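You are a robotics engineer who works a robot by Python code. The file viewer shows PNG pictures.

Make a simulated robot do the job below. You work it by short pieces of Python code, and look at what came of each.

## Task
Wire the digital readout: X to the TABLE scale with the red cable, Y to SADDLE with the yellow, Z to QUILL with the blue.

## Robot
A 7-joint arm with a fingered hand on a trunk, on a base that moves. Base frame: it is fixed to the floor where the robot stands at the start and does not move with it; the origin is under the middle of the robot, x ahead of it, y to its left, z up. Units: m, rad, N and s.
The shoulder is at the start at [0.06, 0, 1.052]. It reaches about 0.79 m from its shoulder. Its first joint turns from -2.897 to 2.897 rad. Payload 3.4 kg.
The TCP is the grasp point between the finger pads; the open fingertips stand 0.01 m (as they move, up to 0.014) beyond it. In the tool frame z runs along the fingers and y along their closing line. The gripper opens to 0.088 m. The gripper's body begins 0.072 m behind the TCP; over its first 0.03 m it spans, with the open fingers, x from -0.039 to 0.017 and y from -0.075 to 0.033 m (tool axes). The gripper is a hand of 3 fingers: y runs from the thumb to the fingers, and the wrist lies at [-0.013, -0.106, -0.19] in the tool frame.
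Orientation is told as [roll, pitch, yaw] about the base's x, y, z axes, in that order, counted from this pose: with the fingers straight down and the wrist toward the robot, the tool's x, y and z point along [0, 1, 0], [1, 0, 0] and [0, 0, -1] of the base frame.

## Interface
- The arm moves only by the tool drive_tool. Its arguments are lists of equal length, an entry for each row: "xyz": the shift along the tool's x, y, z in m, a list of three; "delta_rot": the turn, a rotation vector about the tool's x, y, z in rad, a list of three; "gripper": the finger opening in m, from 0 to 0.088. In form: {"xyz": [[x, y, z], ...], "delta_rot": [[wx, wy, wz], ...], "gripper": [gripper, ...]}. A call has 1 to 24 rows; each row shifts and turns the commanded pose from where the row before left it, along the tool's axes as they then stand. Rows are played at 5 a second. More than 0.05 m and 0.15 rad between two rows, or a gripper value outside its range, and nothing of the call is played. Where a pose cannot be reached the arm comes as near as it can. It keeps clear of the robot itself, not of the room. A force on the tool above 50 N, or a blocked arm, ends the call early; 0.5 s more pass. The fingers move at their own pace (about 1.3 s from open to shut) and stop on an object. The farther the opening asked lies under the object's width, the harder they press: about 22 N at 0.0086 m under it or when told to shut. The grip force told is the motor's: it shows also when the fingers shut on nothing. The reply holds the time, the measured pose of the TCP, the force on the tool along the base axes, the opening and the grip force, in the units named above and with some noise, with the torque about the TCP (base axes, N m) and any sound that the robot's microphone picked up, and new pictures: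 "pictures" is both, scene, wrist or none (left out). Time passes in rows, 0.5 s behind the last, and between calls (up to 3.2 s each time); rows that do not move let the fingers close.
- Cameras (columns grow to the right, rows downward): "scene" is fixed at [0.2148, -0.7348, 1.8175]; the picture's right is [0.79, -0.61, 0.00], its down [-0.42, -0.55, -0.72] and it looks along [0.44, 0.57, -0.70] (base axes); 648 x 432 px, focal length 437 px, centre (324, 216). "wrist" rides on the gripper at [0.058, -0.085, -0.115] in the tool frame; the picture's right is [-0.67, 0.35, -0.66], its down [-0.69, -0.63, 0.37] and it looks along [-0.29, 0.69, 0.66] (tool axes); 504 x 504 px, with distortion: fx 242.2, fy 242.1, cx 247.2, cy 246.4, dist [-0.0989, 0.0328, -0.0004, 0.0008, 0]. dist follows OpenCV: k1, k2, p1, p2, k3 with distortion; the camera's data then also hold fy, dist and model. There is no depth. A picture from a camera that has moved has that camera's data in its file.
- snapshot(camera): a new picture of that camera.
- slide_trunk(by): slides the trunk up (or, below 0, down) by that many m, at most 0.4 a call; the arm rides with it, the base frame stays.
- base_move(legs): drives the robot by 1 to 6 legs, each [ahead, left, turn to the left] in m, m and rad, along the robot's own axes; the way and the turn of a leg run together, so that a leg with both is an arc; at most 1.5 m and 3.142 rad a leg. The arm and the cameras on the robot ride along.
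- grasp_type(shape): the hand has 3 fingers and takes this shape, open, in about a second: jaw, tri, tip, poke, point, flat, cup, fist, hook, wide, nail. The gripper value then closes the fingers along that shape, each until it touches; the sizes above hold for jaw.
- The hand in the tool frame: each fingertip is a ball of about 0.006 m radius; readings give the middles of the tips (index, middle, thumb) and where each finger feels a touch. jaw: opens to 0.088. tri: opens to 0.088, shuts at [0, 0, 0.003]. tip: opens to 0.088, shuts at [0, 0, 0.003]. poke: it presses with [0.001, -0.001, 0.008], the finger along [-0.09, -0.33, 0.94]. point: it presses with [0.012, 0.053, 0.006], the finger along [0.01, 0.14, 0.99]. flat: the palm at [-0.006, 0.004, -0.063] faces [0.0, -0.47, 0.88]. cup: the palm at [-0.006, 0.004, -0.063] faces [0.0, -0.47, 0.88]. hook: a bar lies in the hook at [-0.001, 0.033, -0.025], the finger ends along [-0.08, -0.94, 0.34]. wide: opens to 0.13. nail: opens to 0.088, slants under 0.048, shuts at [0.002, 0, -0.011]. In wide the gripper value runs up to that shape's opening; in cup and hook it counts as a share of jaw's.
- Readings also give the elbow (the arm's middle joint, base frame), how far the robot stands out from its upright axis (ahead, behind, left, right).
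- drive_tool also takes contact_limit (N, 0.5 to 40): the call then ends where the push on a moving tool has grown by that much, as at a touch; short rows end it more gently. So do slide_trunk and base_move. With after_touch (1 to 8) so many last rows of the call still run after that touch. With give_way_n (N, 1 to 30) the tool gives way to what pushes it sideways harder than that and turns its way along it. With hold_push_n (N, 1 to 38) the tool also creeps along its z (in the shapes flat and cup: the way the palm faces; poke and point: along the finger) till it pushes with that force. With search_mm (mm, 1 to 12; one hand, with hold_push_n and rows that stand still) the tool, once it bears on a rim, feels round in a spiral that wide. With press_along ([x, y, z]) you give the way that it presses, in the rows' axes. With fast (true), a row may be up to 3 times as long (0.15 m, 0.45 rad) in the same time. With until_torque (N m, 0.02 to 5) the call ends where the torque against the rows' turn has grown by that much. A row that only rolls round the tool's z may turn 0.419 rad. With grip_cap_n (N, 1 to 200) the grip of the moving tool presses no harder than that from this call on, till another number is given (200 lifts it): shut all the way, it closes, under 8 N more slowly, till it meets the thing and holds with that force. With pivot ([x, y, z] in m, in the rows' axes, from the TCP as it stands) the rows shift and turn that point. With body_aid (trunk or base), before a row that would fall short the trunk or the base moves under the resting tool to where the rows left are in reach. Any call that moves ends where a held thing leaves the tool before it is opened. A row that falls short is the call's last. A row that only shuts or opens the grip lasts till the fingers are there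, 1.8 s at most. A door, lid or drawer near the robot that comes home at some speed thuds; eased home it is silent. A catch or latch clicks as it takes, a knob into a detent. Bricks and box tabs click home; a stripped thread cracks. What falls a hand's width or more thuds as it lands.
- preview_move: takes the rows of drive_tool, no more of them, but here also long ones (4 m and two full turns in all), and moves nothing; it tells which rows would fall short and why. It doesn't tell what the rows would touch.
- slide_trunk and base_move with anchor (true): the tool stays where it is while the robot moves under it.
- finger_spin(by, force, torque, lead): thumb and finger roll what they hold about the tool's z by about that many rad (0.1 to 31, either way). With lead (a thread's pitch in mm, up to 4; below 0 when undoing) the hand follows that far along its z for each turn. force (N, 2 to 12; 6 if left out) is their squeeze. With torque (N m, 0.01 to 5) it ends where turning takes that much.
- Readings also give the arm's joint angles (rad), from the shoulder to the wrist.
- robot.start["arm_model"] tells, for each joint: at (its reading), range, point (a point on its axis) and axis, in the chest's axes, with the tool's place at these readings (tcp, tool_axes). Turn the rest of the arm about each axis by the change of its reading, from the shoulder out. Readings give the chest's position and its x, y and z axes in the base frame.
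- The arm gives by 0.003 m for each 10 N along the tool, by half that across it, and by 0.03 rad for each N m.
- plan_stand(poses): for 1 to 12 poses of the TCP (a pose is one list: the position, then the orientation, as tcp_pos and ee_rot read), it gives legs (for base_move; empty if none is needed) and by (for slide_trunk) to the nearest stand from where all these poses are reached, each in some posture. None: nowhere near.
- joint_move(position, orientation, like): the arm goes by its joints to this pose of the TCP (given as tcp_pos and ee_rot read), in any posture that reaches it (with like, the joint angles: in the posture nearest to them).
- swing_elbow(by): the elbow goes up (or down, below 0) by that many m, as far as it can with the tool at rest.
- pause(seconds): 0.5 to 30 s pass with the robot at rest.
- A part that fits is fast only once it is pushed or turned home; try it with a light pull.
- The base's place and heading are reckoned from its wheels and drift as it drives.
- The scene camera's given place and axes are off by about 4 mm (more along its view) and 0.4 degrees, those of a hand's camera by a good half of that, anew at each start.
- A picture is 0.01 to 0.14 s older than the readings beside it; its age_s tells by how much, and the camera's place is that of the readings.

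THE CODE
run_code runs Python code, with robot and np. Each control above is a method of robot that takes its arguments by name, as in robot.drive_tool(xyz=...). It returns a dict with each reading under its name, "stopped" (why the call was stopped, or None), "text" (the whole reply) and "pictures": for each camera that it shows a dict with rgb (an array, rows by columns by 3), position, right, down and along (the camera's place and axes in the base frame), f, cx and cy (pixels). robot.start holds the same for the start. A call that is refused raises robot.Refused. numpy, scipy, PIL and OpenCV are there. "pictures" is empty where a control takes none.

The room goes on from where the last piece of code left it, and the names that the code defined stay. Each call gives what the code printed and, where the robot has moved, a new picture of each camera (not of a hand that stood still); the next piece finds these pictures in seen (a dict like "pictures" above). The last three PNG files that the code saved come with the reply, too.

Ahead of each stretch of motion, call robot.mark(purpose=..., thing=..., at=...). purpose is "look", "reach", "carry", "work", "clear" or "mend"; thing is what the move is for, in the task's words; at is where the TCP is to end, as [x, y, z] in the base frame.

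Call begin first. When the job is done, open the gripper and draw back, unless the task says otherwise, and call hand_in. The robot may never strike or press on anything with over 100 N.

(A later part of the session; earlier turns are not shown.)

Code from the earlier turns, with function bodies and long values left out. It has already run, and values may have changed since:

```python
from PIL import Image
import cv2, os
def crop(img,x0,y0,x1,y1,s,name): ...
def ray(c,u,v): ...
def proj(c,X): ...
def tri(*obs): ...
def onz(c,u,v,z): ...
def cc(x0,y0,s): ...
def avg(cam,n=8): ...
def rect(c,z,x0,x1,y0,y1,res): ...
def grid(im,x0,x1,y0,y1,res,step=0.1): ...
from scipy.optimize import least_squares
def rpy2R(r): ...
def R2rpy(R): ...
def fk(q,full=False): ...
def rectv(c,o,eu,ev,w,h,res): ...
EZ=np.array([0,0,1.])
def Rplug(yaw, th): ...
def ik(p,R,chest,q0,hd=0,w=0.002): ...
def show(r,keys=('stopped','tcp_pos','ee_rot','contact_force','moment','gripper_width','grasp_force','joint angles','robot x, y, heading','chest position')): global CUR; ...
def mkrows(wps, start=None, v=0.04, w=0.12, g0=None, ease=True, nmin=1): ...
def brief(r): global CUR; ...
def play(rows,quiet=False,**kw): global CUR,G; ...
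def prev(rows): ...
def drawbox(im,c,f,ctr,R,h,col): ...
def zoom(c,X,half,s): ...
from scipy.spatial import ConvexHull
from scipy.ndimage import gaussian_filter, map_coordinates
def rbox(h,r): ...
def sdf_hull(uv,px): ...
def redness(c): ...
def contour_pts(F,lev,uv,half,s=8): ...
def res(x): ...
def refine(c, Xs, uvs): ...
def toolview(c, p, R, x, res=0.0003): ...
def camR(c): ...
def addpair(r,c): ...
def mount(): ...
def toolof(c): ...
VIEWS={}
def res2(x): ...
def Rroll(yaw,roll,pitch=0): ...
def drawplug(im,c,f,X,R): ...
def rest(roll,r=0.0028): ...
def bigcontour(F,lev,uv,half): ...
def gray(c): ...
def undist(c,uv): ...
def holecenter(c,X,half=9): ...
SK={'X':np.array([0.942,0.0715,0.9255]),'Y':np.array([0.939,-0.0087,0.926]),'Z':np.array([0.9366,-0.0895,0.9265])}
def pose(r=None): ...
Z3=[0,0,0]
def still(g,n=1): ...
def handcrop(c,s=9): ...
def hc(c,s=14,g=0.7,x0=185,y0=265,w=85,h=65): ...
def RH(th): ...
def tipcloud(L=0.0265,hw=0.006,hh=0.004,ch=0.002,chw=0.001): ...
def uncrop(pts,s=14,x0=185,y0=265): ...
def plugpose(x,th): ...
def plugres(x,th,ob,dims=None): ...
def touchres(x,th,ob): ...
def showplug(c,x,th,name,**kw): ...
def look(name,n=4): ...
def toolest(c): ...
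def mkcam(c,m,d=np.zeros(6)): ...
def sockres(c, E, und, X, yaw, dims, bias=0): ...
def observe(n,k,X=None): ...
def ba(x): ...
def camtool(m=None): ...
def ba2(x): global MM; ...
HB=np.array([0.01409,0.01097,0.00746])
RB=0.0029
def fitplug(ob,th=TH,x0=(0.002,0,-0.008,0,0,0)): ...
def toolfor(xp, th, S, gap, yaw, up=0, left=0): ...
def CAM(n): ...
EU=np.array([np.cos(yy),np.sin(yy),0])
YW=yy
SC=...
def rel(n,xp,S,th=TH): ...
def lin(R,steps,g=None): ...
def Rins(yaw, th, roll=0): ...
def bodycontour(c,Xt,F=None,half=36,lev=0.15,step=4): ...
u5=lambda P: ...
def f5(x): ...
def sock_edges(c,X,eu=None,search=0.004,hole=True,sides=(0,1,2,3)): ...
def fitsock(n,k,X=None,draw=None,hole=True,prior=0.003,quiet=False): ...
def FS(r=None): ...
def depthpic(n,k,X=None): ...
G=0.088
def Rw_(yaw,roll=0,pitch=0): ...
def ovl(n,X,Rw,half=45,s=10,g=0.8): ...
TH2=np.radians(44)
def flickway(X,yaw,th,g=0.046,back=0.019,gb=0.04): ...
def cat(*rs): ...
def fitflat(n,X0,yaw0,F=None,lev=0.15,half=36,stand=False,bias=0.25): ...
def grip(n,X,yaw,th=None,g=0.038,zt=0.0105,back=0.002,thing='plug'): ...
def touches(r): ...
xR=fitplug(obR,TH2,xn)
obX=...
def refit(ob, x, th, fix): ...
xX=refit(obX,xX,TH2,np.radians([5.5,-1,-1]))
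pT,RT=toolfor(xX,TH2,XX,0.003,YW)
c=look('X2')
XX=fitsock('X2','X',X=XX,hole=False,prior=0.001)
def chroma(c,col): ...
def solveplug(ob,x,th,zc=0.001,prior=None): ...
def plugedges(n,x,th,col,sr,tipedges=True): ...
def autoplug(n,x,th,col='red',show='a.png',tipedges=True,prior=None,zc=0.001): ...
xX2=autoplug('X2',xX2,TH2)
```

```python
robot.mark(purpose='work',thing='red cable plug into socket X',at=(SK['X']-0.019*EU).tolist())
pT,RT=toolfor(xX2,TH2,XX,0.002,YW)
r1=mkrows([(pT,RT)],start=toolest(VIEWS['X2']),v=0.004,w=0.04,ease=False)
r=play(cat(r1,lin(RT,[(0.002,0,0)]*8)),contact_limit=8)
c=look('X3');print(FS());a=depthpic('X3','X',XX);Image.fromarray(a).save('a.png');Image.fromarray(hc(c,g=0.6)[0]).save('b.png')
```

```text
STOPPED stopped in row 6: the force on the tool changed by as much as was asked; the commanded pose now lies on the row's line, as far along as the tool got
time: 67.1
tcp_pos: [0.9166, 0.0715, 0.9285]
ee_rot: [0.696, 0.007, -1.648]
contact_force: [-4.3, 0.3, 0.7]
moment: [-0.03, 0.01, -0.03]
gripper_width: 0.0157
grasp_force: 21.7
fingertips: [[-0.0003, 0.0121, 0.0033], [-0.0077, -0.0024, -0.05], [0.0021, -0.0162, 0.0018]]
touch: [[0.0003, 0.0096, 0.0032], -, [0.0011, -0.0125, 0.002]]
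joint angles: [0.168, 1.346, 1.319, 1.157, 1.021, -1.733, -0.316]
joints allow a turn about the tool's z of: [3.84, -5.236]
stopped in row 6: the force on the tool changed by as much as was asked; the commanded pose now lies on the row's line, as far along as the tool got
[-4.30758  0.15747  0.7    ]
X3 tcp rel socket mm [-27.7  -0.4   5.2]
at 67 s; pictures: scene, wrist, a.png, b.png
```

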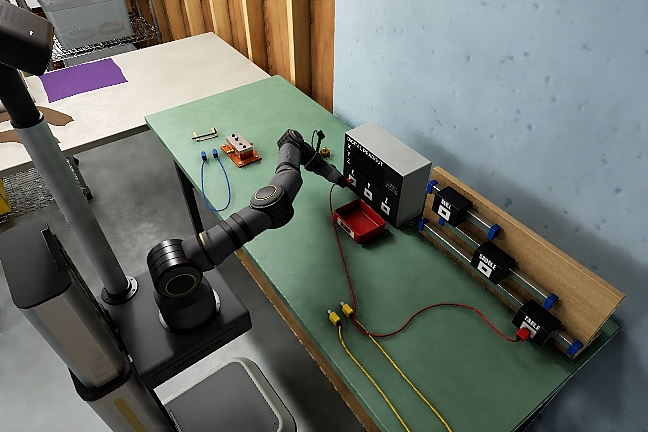

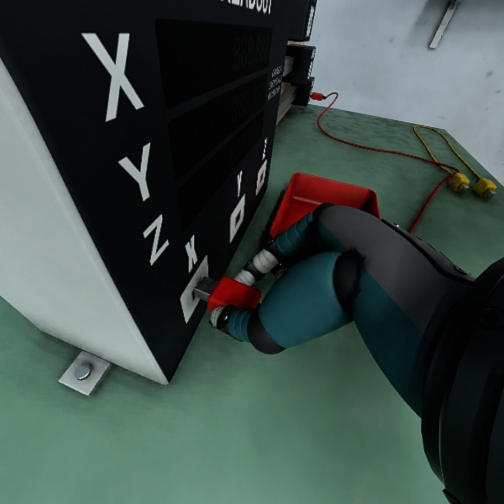

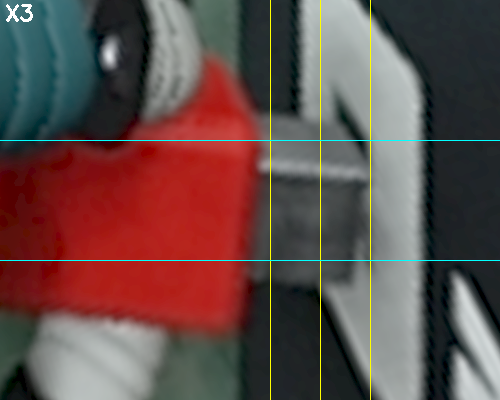

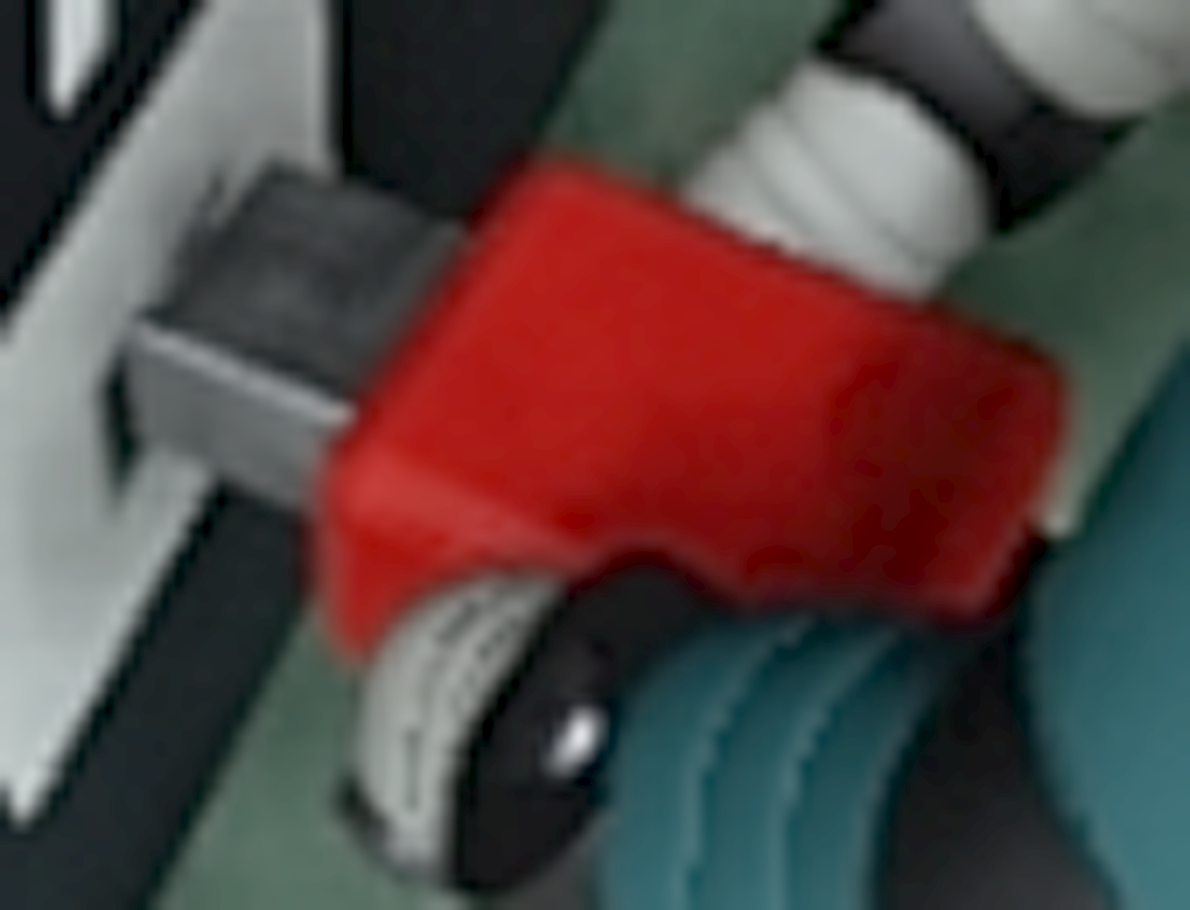

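```python
XX=fitsock('X3','X',X=XX,hole=False,prior=0.001)
xX3=autoplug('X3',xX2+[0.001,0,0.001,-0.12,0,0.1],TH2);rel('X3',xX3,XX,TH2)
for n in ('R3','X1','X2','X3'): print(n,VIEWS[n]['r']['time'],VIEWS[n]['r']['fingertips'])
```

```text
X 50 [11 15 15  9] [0.94404 0.07134 0.9237 ] sd [0.0002 0.0003 0.0005] med 0.38
X3 pos mm [ 1.1  1.9 -2.8] ypr [-3.7 -4.3  2.5] bias 0.35 sd [0.2 0.3 0.5 0.9 1.4 1.1] n 45 4 2 tail [-0.5  0.6  0. ]
nose rel socket (fwd,left,up) mm [-0.5 -1.4  2.4] yaw pitch roll [-6.2 -0.2  2.6]
R3 59.1 [[0.0005, 0.0131, 0.0026], [-0.0064, -0.003, -0.0439], [-0.0008, -0.0152, 0.0018]]
X1 63.9 [[-0.0007, 0.0128, 0.0025], [-0.0072, -0.0017, -0.0493], [-0.0022, -0.0154, 0.002]]
X2 65.4 [[-0.0007, 0.0128, 0.0025], [-0.0077, -0.0024, -0.05], [-0.0002, -0.0154, 0.0021]]
X3 67.1 [[-0.0003, 0.0121, 0.0033], [-0.0077, -0.0024, -0.05], [0.0021, -0.0162, 0.0018]]
at 67 s; pictures: a.png
```

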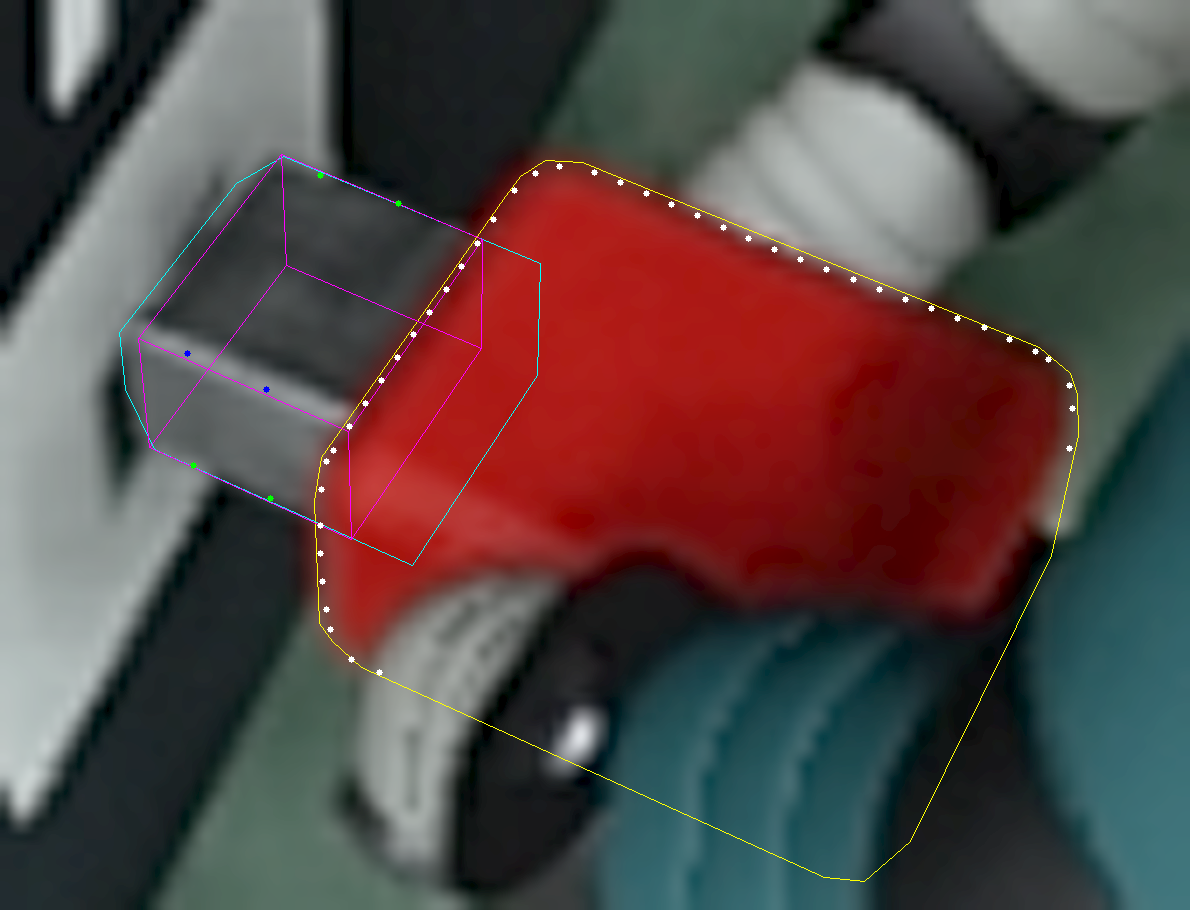

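```python
pT,RT=toolfor(xX3,TH2,XX,0.0015,YW)
p,R=toolest(VIEWS['X3']);p=p+0.001*EU
r=play(mkrows([(p-0.002*EU,R),(pT,RT)],start=(p,R),v=0.004,w=0.06,ease=False),grip_cap_n=10)
c=look('X4');XX=fitsock('X4','X',X=XX,hole=False,prior=0.001)
xX4=autoplug('X4',xX3,TH2);rel('X4',xX4,XX,TH2)
```

```text
time: 68.5
tcp_pos: [0.9153, 0.0684, 0.9244]
ee_rot: [0.694, -0.042, -1.539]
contact_force: [-0.5, -0.6, -0.5]
moment: [0.0, 0.04, -0.02]
gripper_width: 0.0167
grasp_force: 10.2
fingertips: [[0.0002, 0.0129, 0.0024], [-0.0077, -0.0024, -0.05], [0.0011, -0.0153, 0.002]]
touch: [[0.0001, 0.0099, 0.0032], -, [0.0002, -0.0113, 0.0022]]
joint angles: [0.232, 1.321, 1.299, 1.279, 0.993, -1.681, -0.354]
joints allow a turn about the tool's z of: [3.84, -5.236]
X 53 [15 15 15  8] [0.94392 0.0708  0.92377] sd [0.0002 0.0002 0.0004] med 0.32
X4 pos mm [ 1.2  1.5 -3.6] ypr [-0.1 -4.7  3. ] bias 0.35 sd [0.2 0.4 0.7 0.8 1.3 1.1] n 46 4 2 tail [-1.1  1.3  0. ]
nose rel socket (fwd,left,up) mm [-1.6  0.6 -2.3] yaw pitch roll [ 3.6 -0.4  0.5]
at 68 s; pictures: scene, wrist, a.png
```

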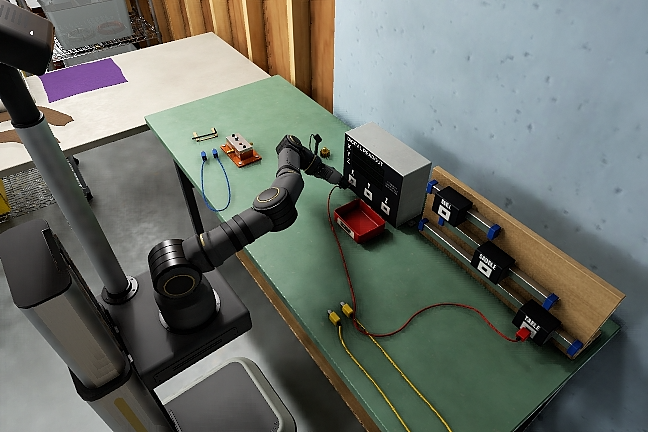

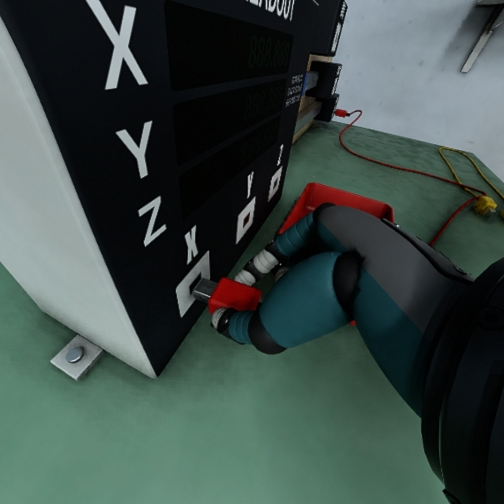

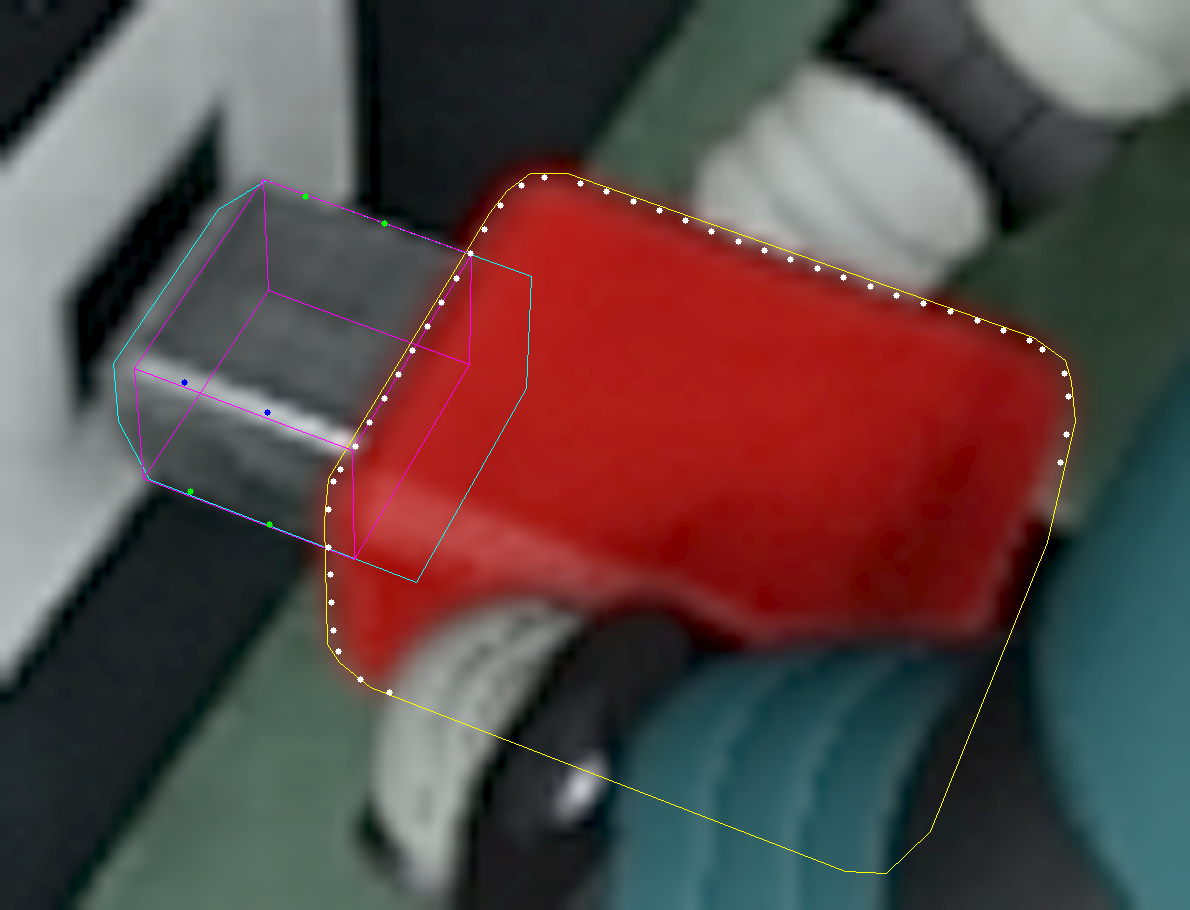

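```python
xa=xX4.copy();xa[3]-=0.012
pT,RT=toolfor(xa,TH2,XX,0.001,YW,up=-0.0002,left=-0.0003)
r1=mkrows([(pT,RT)],start=toolest(VIEWS['X4']),v=0.004,w=0.06,ease=False)
r=play(cat(r1,lin(RT,[(0.002,0,0)]*7)),contact_limit=7)
c=look('X5');print(FS());a=depthpic('X5','X',XX);Image.fromarray(a).save('a.png');Image.fromarray(hc(c,g=0.6)[0]).save('b.png')
```

```text
STOPPED stopped in row 8: the force on the tool changed by as much as was asked; the commanded pose now lies on the row's line, as far along as the tool got
time: 70.6
tcp_pos: [0.9239, 0.0684, 0.9297]
ee_rot: [0.685, -0.052, -1.588]
contact_force: [-3.8, 0.0, -0.9]
moment: [0.03, 0.01, 0.03]
gripper_width: 0.0172
grasp_force: 10.0
fingertips: [[0.0002, 0.0144, 0.0023], [-0.0077, -0.0024, -0.05], [-0.0005, -0.0167, 0.0017]]
touch: [[0.0001, 0.0107, 0.0028], -, [-0.0009, -0.0122, 0.002]]
joint angles: [0.157, 1.335, 1.283, 1.143, 1.005, -1.698, -0.384]
joints allow a turn about the tool's z of: [0.873, -4.363]
stopped in row 8: the force on the tool changed by as much as was asked; the commanded pose now lies on the row's line, as far along as the tool got
[-3.79792 -0.12581 -0.9    ]
X5 tcp rel socket mm [-19.7  -1.8   4.8]
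at 71 s; pictures: scene, wrist, a.png, b.png
```

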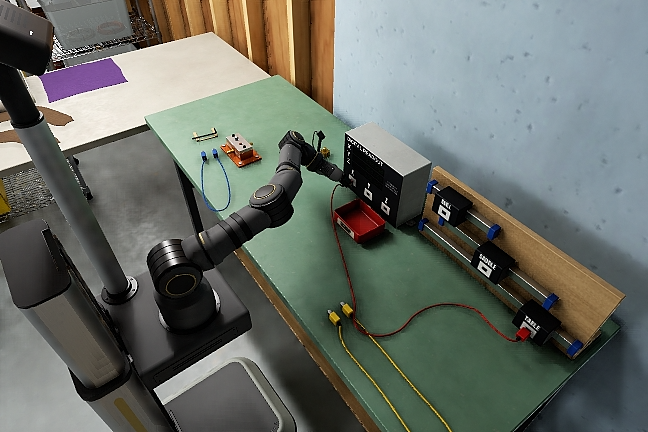

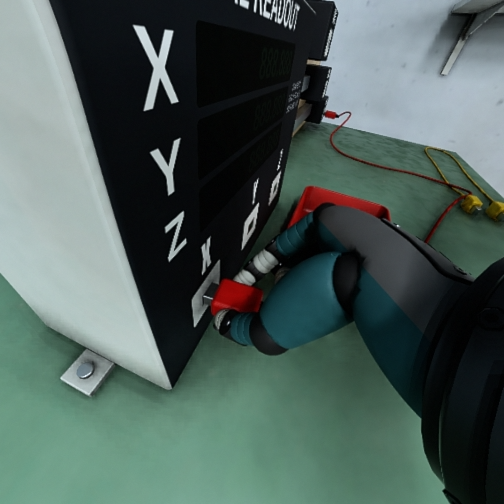

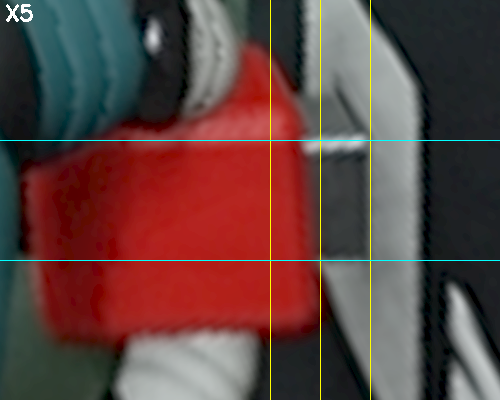

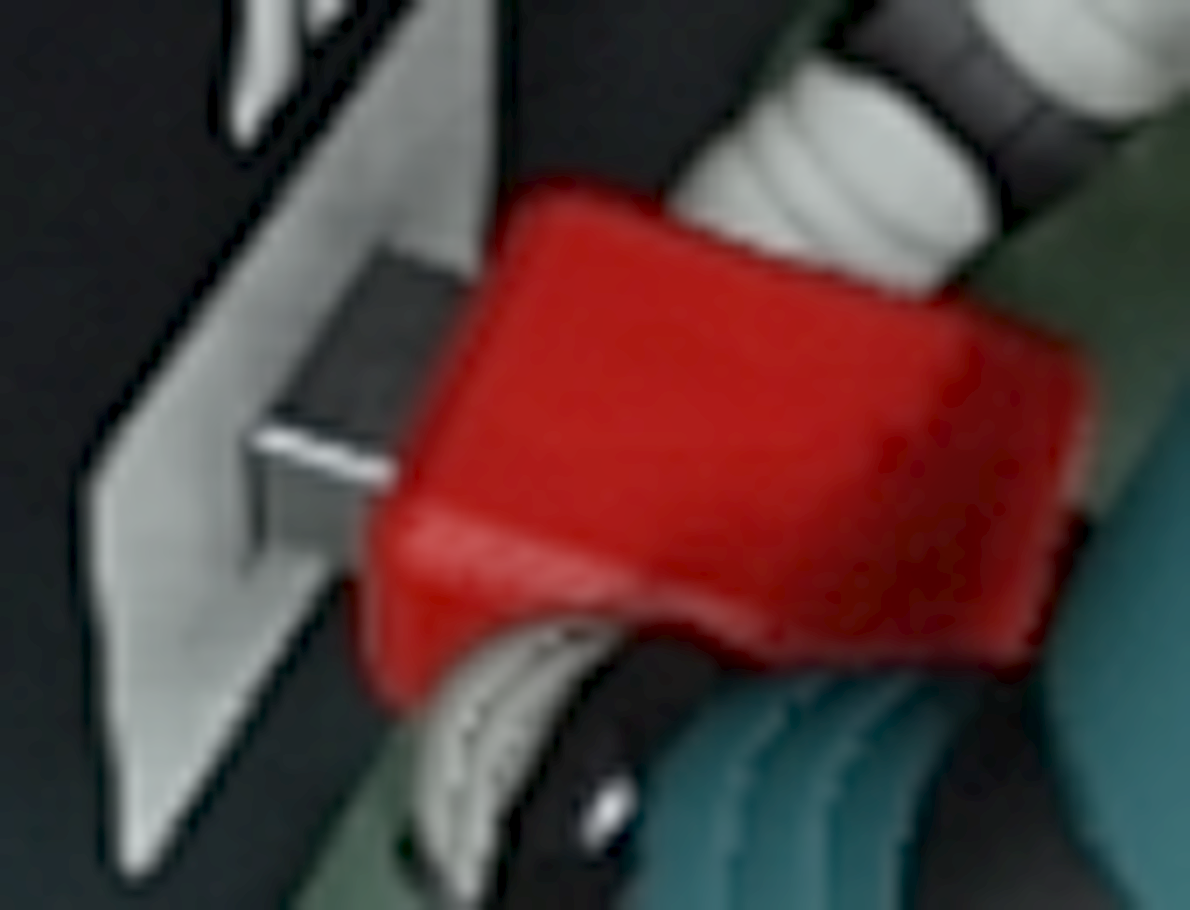

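```python
p,R=toolest(VIEWS['X5'])
r=play(lin(R,[(0.0015,0.0004,0)]*3+[(0.0015,0.0002,0)]*5),contact_limit=15,grip_cap_n=200)
c=look('X6');print(FS());a=depthpic('X6','X',XX);Image.fromarray(a).save('a.png');Image.fromarray(hc(c,g=0.6)[0]).save('b.png')
```

```text
time: 72.6
tcp_pos: [0.9313, 0.0694, 0.9301]
ee_rot: [0.684, -0.05, -1.595]
contact_force: [-14.8, -0.9, -0.5]
moment: [-0.03, 0.02, -0.05]
gripper_width: 0.015
grasp_force: 22.5
fingertips: [[0.0002, 0.0144, 0.0023], [-0.0077, -0.0024, -0.05], [-0.0007, -0.0149, 0.0017]]
touch: [[-0.0001, 0.0106, 0.0035], -, [-0.0014, -0.0115, 0.0025]]
joint angles: [0.119, 1.349, 1.272, 1.063, 1.004, -1.679, -0.417]
joints allow a turn about the tool's z of: [0.524, -4.189]
heard: snap
[-14.76209  -1.3895   -0.5    ]
X6 tcp rel socket mm [-12.5   0.3   5.5]
at 73 s; pictures: scene, wrist, a.png, b.png
```

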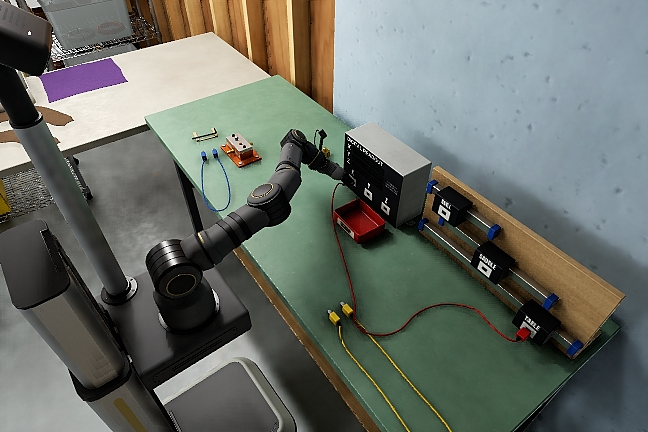

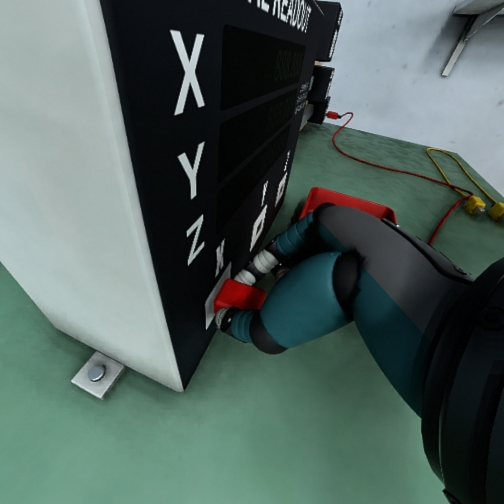

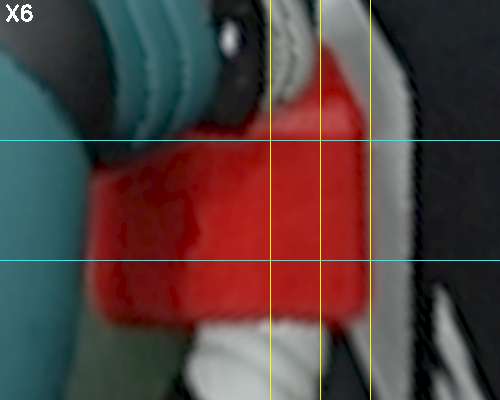

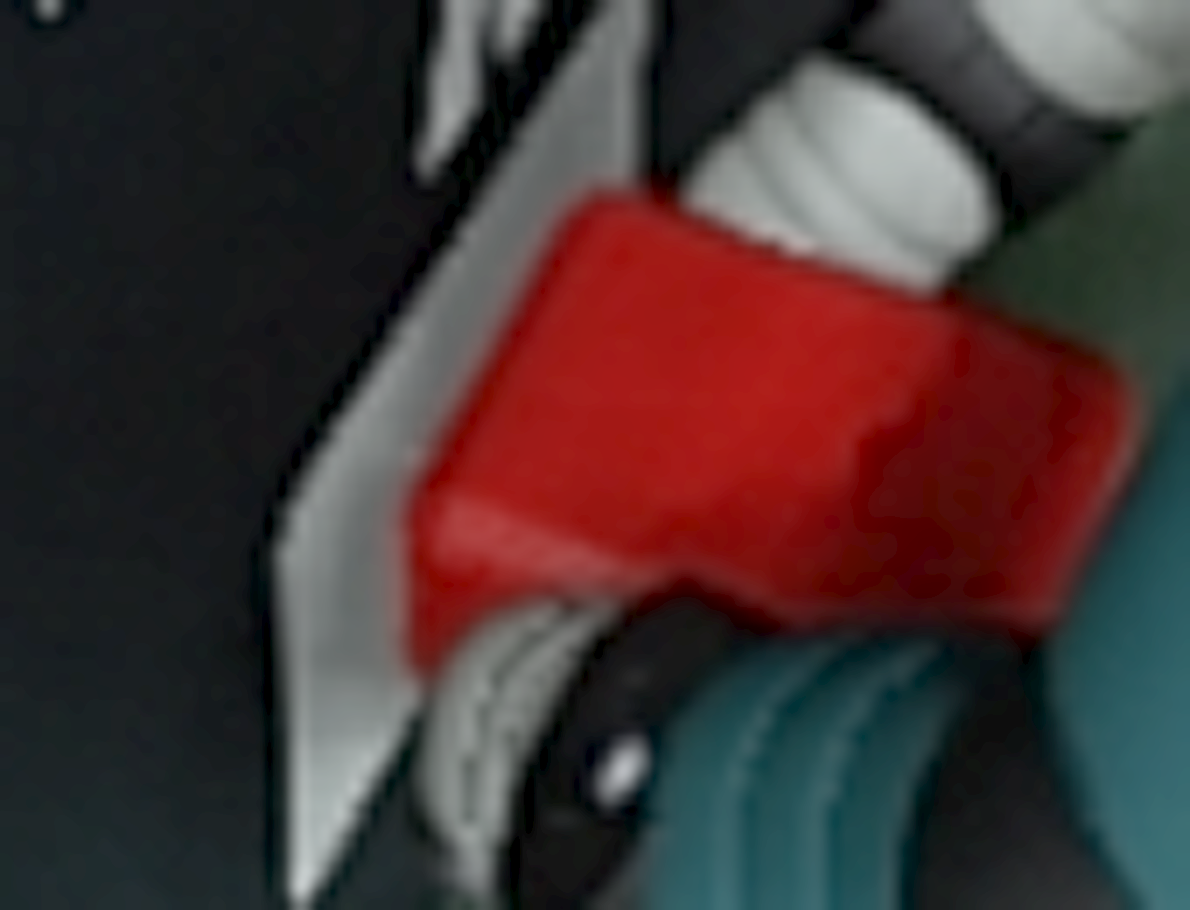

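```python
p,R=toolest(VIEWS['X6'])
r=play(lin(R,[(-0.0033,0,0)]*2+[(0,0,0)]*2))
c=look('X7');print(FS());Image.fromarray(depthpic('X7','X',XX)).save('a.png')
S=avg('scene',3);b=(0.70,0.96,-0.17,0.13,0.0004);Image.fromarray(grid(rect({**SC,'rgb':S['rgb']},0.92,*b),*b,step=0.02)).save('b.png')
```

```text
time: 73.6
tcp_pos: [0.9303, 0.0703, 0.9299]
ee_rot: [0.685, -0.05, -1.591]
contact_force: [-3.6, -1.6, 0.5]
mean force: [-5.32, -0.51, -0.47]
moment: [-0.05, 0.02, 0.04]
gripper_width: 0.0149
grasp_force: 22.0
fingertips: [[-0.0001, 0.0124, 0.003], [-0.0077, -0.0024, -0.05], [0.0001, -0.0156, 0.0023]]
touch: [[-0.0002, 0.011, 0.0031], -, [0.0012, -0.011, 0.002]]
joint angles: [0.131, 1.342, 1.272, 1.096, 1.005, -1.686, -0.4]
joints allow a turn about the tool's z of: [0.698, -4.189]
[-5.3002  -0.68585 -0.47   ]
X7 tcp rel socket mm [-14.2  -0.1   4.5]
at 74 s; pictures: scene, wrist, a.png, b.png
```

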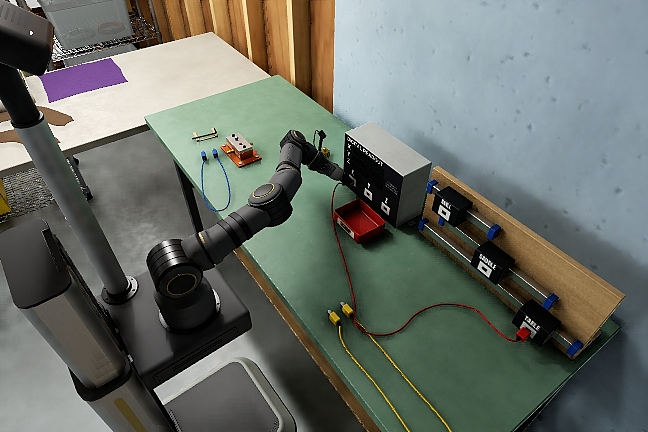

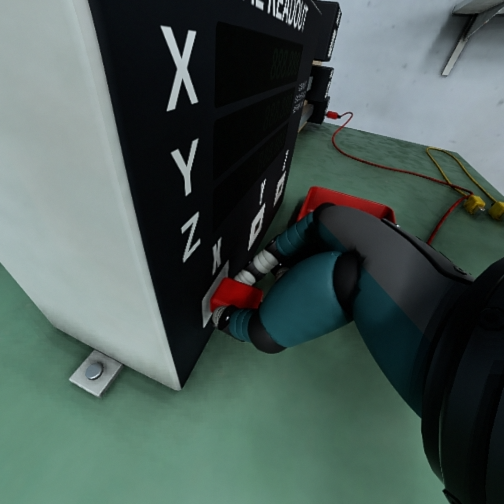

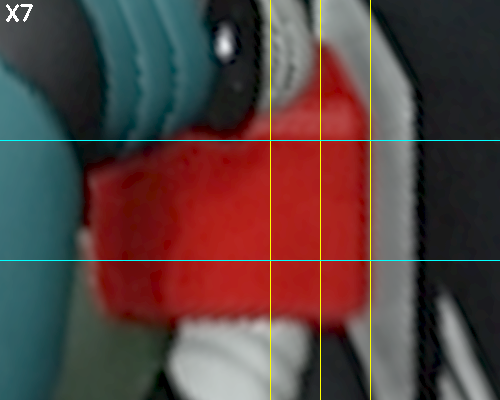

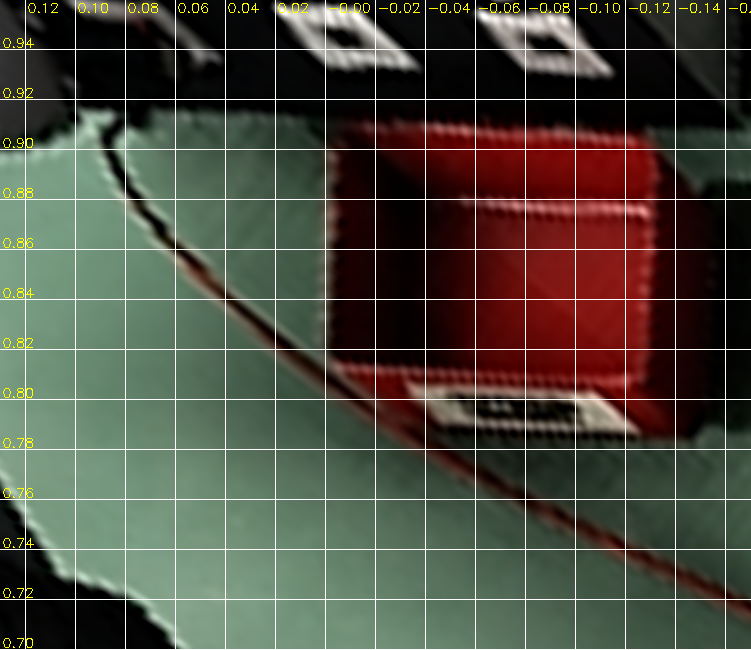

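```python
r=play(lin(R,[(-0.003,0,0)]*2+[(0,0,0)]*2))
c=look('X8');print(FS());Image.fromarray(depthpic('X8','X',XX)).save('a.png')
```

```text
time: 74.5
tcp_pos: [0.9277, 0.0709, 0.9279]
ee_rot: [0.687, -0.054, -1.589]
contact_force: [7.7, -0.1, -0.9]
mean force: [6.61, -0.09, -0.51]
moment: [-0.03, 0.01, 0.03]
gripper_width: 0.0143
grasp_force: 22.1
fingertips: [[-0.0001, 0.0124, 0.003], [-0.0077, -0.0024, -0.05], [0.0041, -0.0149, 0.0015]]
touch: [[0.0001, 0.0095, 0.0029], -, [0.0026, -0.0121, 0.0028]]
joint angles: [0.147, 1.335, 1.276, 1.133, 1.007, -1.691, -0.384]
joints allow a turn about the tool's z of: [0.873, -4.363]
[ 6.60936  0.12889 -0.51   ]
X8 tcp rel socket mm [-16.9   0.2   3.9]
at 75 s; pictures: scene, wrist, a.png
```

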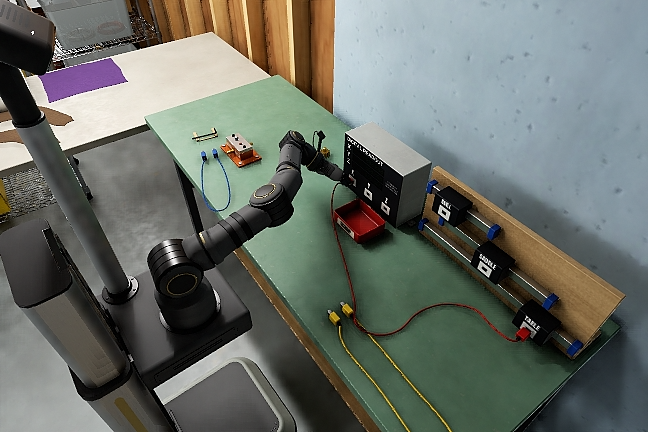

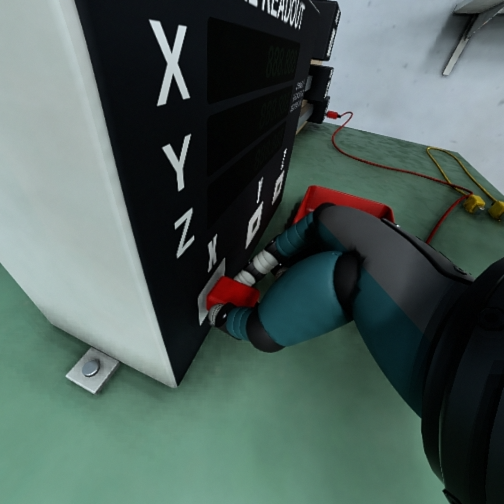

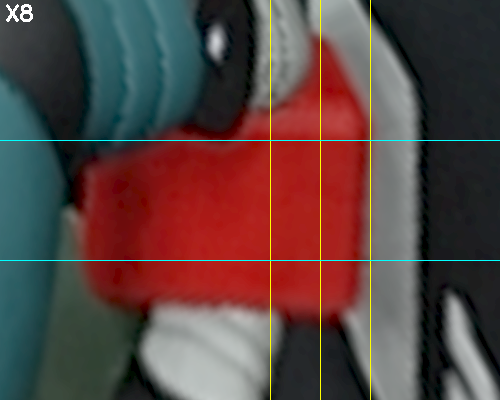

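```python
p,R=toolest(VIEWS['X8'])
Rt=Rplug(np.radians(8),np.radians(10))
way=[(p-0.012*EU+0.02*EZ,R,0.036),([0.875,0.02,0.965],Rplug(np.radians(3),np.radians(28)),0.03),([0.835,-0.055,0.945],Rt,0.004),([0.828,-0.066,0.913],Rt,0.0)]
rowsA=mkrows(way,start=(p,R),v=0.028,w=0.11,g0=0.036)
prev(cat(rowsA,mkrows([([0.777,-0.064,0.913],Rt,0.0)],start=way[-1][:2],v=0.02)))
```

```text
12 rows
every row is in reach
fingertips at the last pose, as now bent (base frame): [[0.776, -0.077, 0.909], [0.758, -0.065, 0.96], [0.776, -0.049, 0.911]]
at 75 s; pictures: scene, wrist
```

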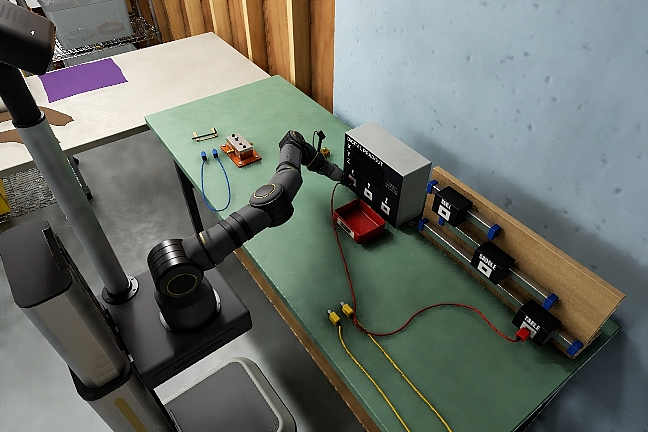

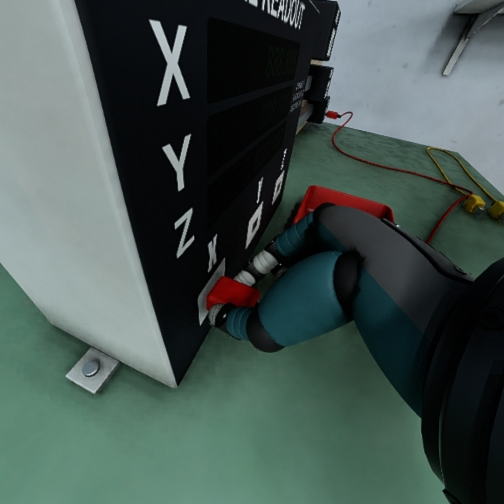

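```python
robot.mark(purpose='clear',thing='red cable plug in socket X',at=[0.875,0.02,0.965])
r=play(dict(xyz=[(R.T@(0.002*EU)).tolist(),Z3],delta_rot=[Z3]*2,gripper=[G,0.036]),quiet=True)
robot.mark(purpose='reach',thing='scrap tray, in the way of sockets Y and Z',at=[0.828,-0.066,0.913])
Rt=Rplug(np.radians(2),np.radians(10));way[-1]=(way[-1][0],Rt,0.0);way[-2]=(way[-2][0],Rt,0.004)
r=play(mkrows(way,v=0.028,w=0.11),grip_cap_n=5)
robot.mark(purpose='work',thing='scrap tray (slide it 4 cm clear of the sockets)',at=[0.777,-0.064,0.913])
r=play(mkrows([([0.7785,-0.0645,0.913],Rt,0.0)],v=0.005,ease=False),contact_limit=5)
S=avg('scene',3);Image.fromarray(grid(rect({**SC,'rgb':S['rgb']},0.92,*b),*b,step=0.02)).save('b.png')
```

```text
time: 78.6
tcp_pos: [0.829, -0.0678, 0.9141]
ee_rot: [0.174, 0.003, -1.534]
contact_force: [-1.5, -0.3, -0.1]
moment: [0.01, -0.02, -0.04]
gripper_width: 0.0001
grasp_force: 5.0
fingertips: [[0.0008, 0.0035, 0.004], [-0.0064, -0.003, -0.0402], [0.0, -0.0062, 0.0027]]
joint angles: [0.654, 1.124, 1.311, 1.534, 1.468, -1.696, -0.745]
joints allow a turn about the tool's z of: [1.396, -1.92]
time: 81.5
tcp_pos: [0.7782, -0.0638, 0.9126]
ee_rot: [0.174, 0.003, -1.534]
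contact_force: [0.2, -0.1, 0.5]
moment: [0.02, 0.0, -0.02]
gripper_width: 0.0001
grasp_force: 4.8
fingertips: [[0.0017, 0.0021, 0.0031], [-0.0071, -0.0022, -0.0479], [-0.0005, -0.0047, 0.002]]
joint angles: [0.787, 1.056, 1.37, 1.798, 1.524, -1.7, -0.607]
joints allow a turn about the tool's z of: [4.538, -2.094]
at 81 s; pictures: scene, wrist, b.png
```

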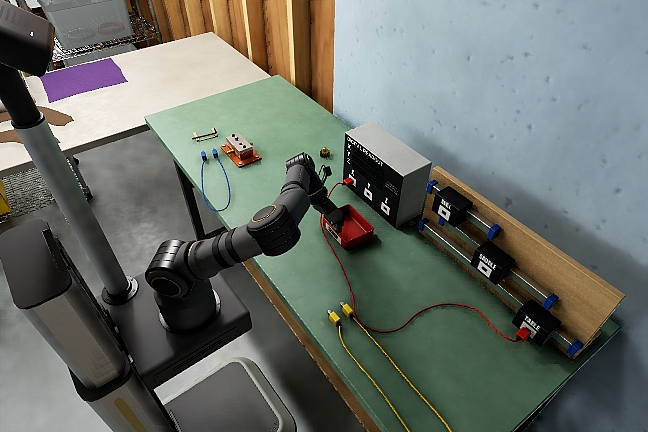

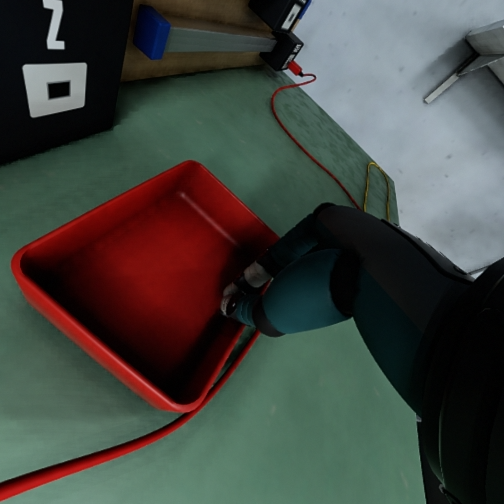

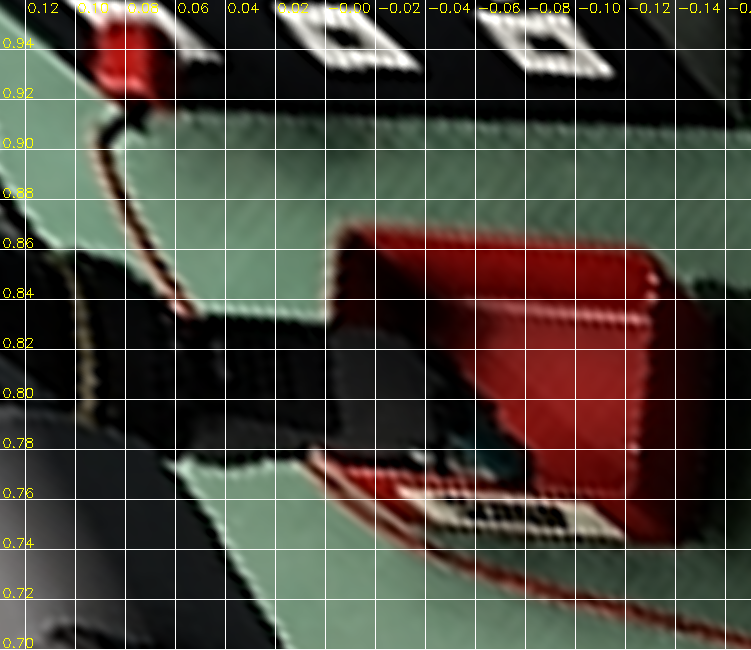

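```python
robot.mark(purpose='mend',thing='red cable plug in the TABLE socket (press it fully home)',at=[0.905,-0.591,0.927])
p,R=pose();Ri=Rplug(YW,TH2)
r=play(mkrows([(p+[0.006,0,0.03],R,0.0),([0.80,-0.14,0.975],Rplug(0,np.radians(22)),0.02),([0.83,-0.37,0.975],Ri,0.04)],v=0.04),grip_cap_n=200,quiet=True)
r=robot.base_move(legs=[[0.0,-0.16,-0.013]]);brief(r);print(r['robot x, y, heading'])
r=play(mkrows([(SK['T']-0.04*EU+0.026*EZ,Ri,0.04)],v=0.025))
c=look('T12');XT=fitsock('T12','T',hole=False,draw='b.png');Image.fromarray(c['rgb'][200:400,120:320]).resize((1000,1000),Image.BICUBIC).save('a.png')
```

```text
time: 86.4
tcp_pos: [0.8282, -0.5401, 0.9729]
ee_rot: [0.767, -0.003, -1.613]
contact_force: [-0.2, -0.1, 0.3]
moment: [-0.02, -0.01, 0.0]
gripper_width: 0.0403
grasp_force: 0.2
fingertips: [[0.0008, 0.0255, 0.0024], [-0.0069, -0.0024, -0.0398], [0.0006, -0.0271, 0.0017]]
joint angles: [1.482, 1.138, 1.405, 1.702, 1.014, -0.993, -0.721]
[0.2702, -0.2053, -0.006]
time: 87.8
tcp_pos: [0.8856, -0.5898, 0.9487]
ee_rot: [0.764, 0.0, -1.604]
contact_force: [0.4, -0.4, -0.2]
moment: [-0.01, 0.0, -0.03]
gripper_width: 0.0403
grasp_force: 0.0
fingertips: [[0.0008, 0.0255, 0.0024], [-0.0069, -0.0024, -0.0398], [0.0006, -0.0271, 0.0017]]
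joint angles: [1.237, 1.272, 1.293, 1.26, 1.054, -0.862, -0.916]
joints allow a turn about the tool's z of: [0.698, -2.094]
T 45 [10 15 15  5] [ 0.92668 -0.59087  0.92394] sd [0.0003 0.0003 0.0005] med 0.31
at 88 s; pictures: scene, wrist, b.png, a.png
```

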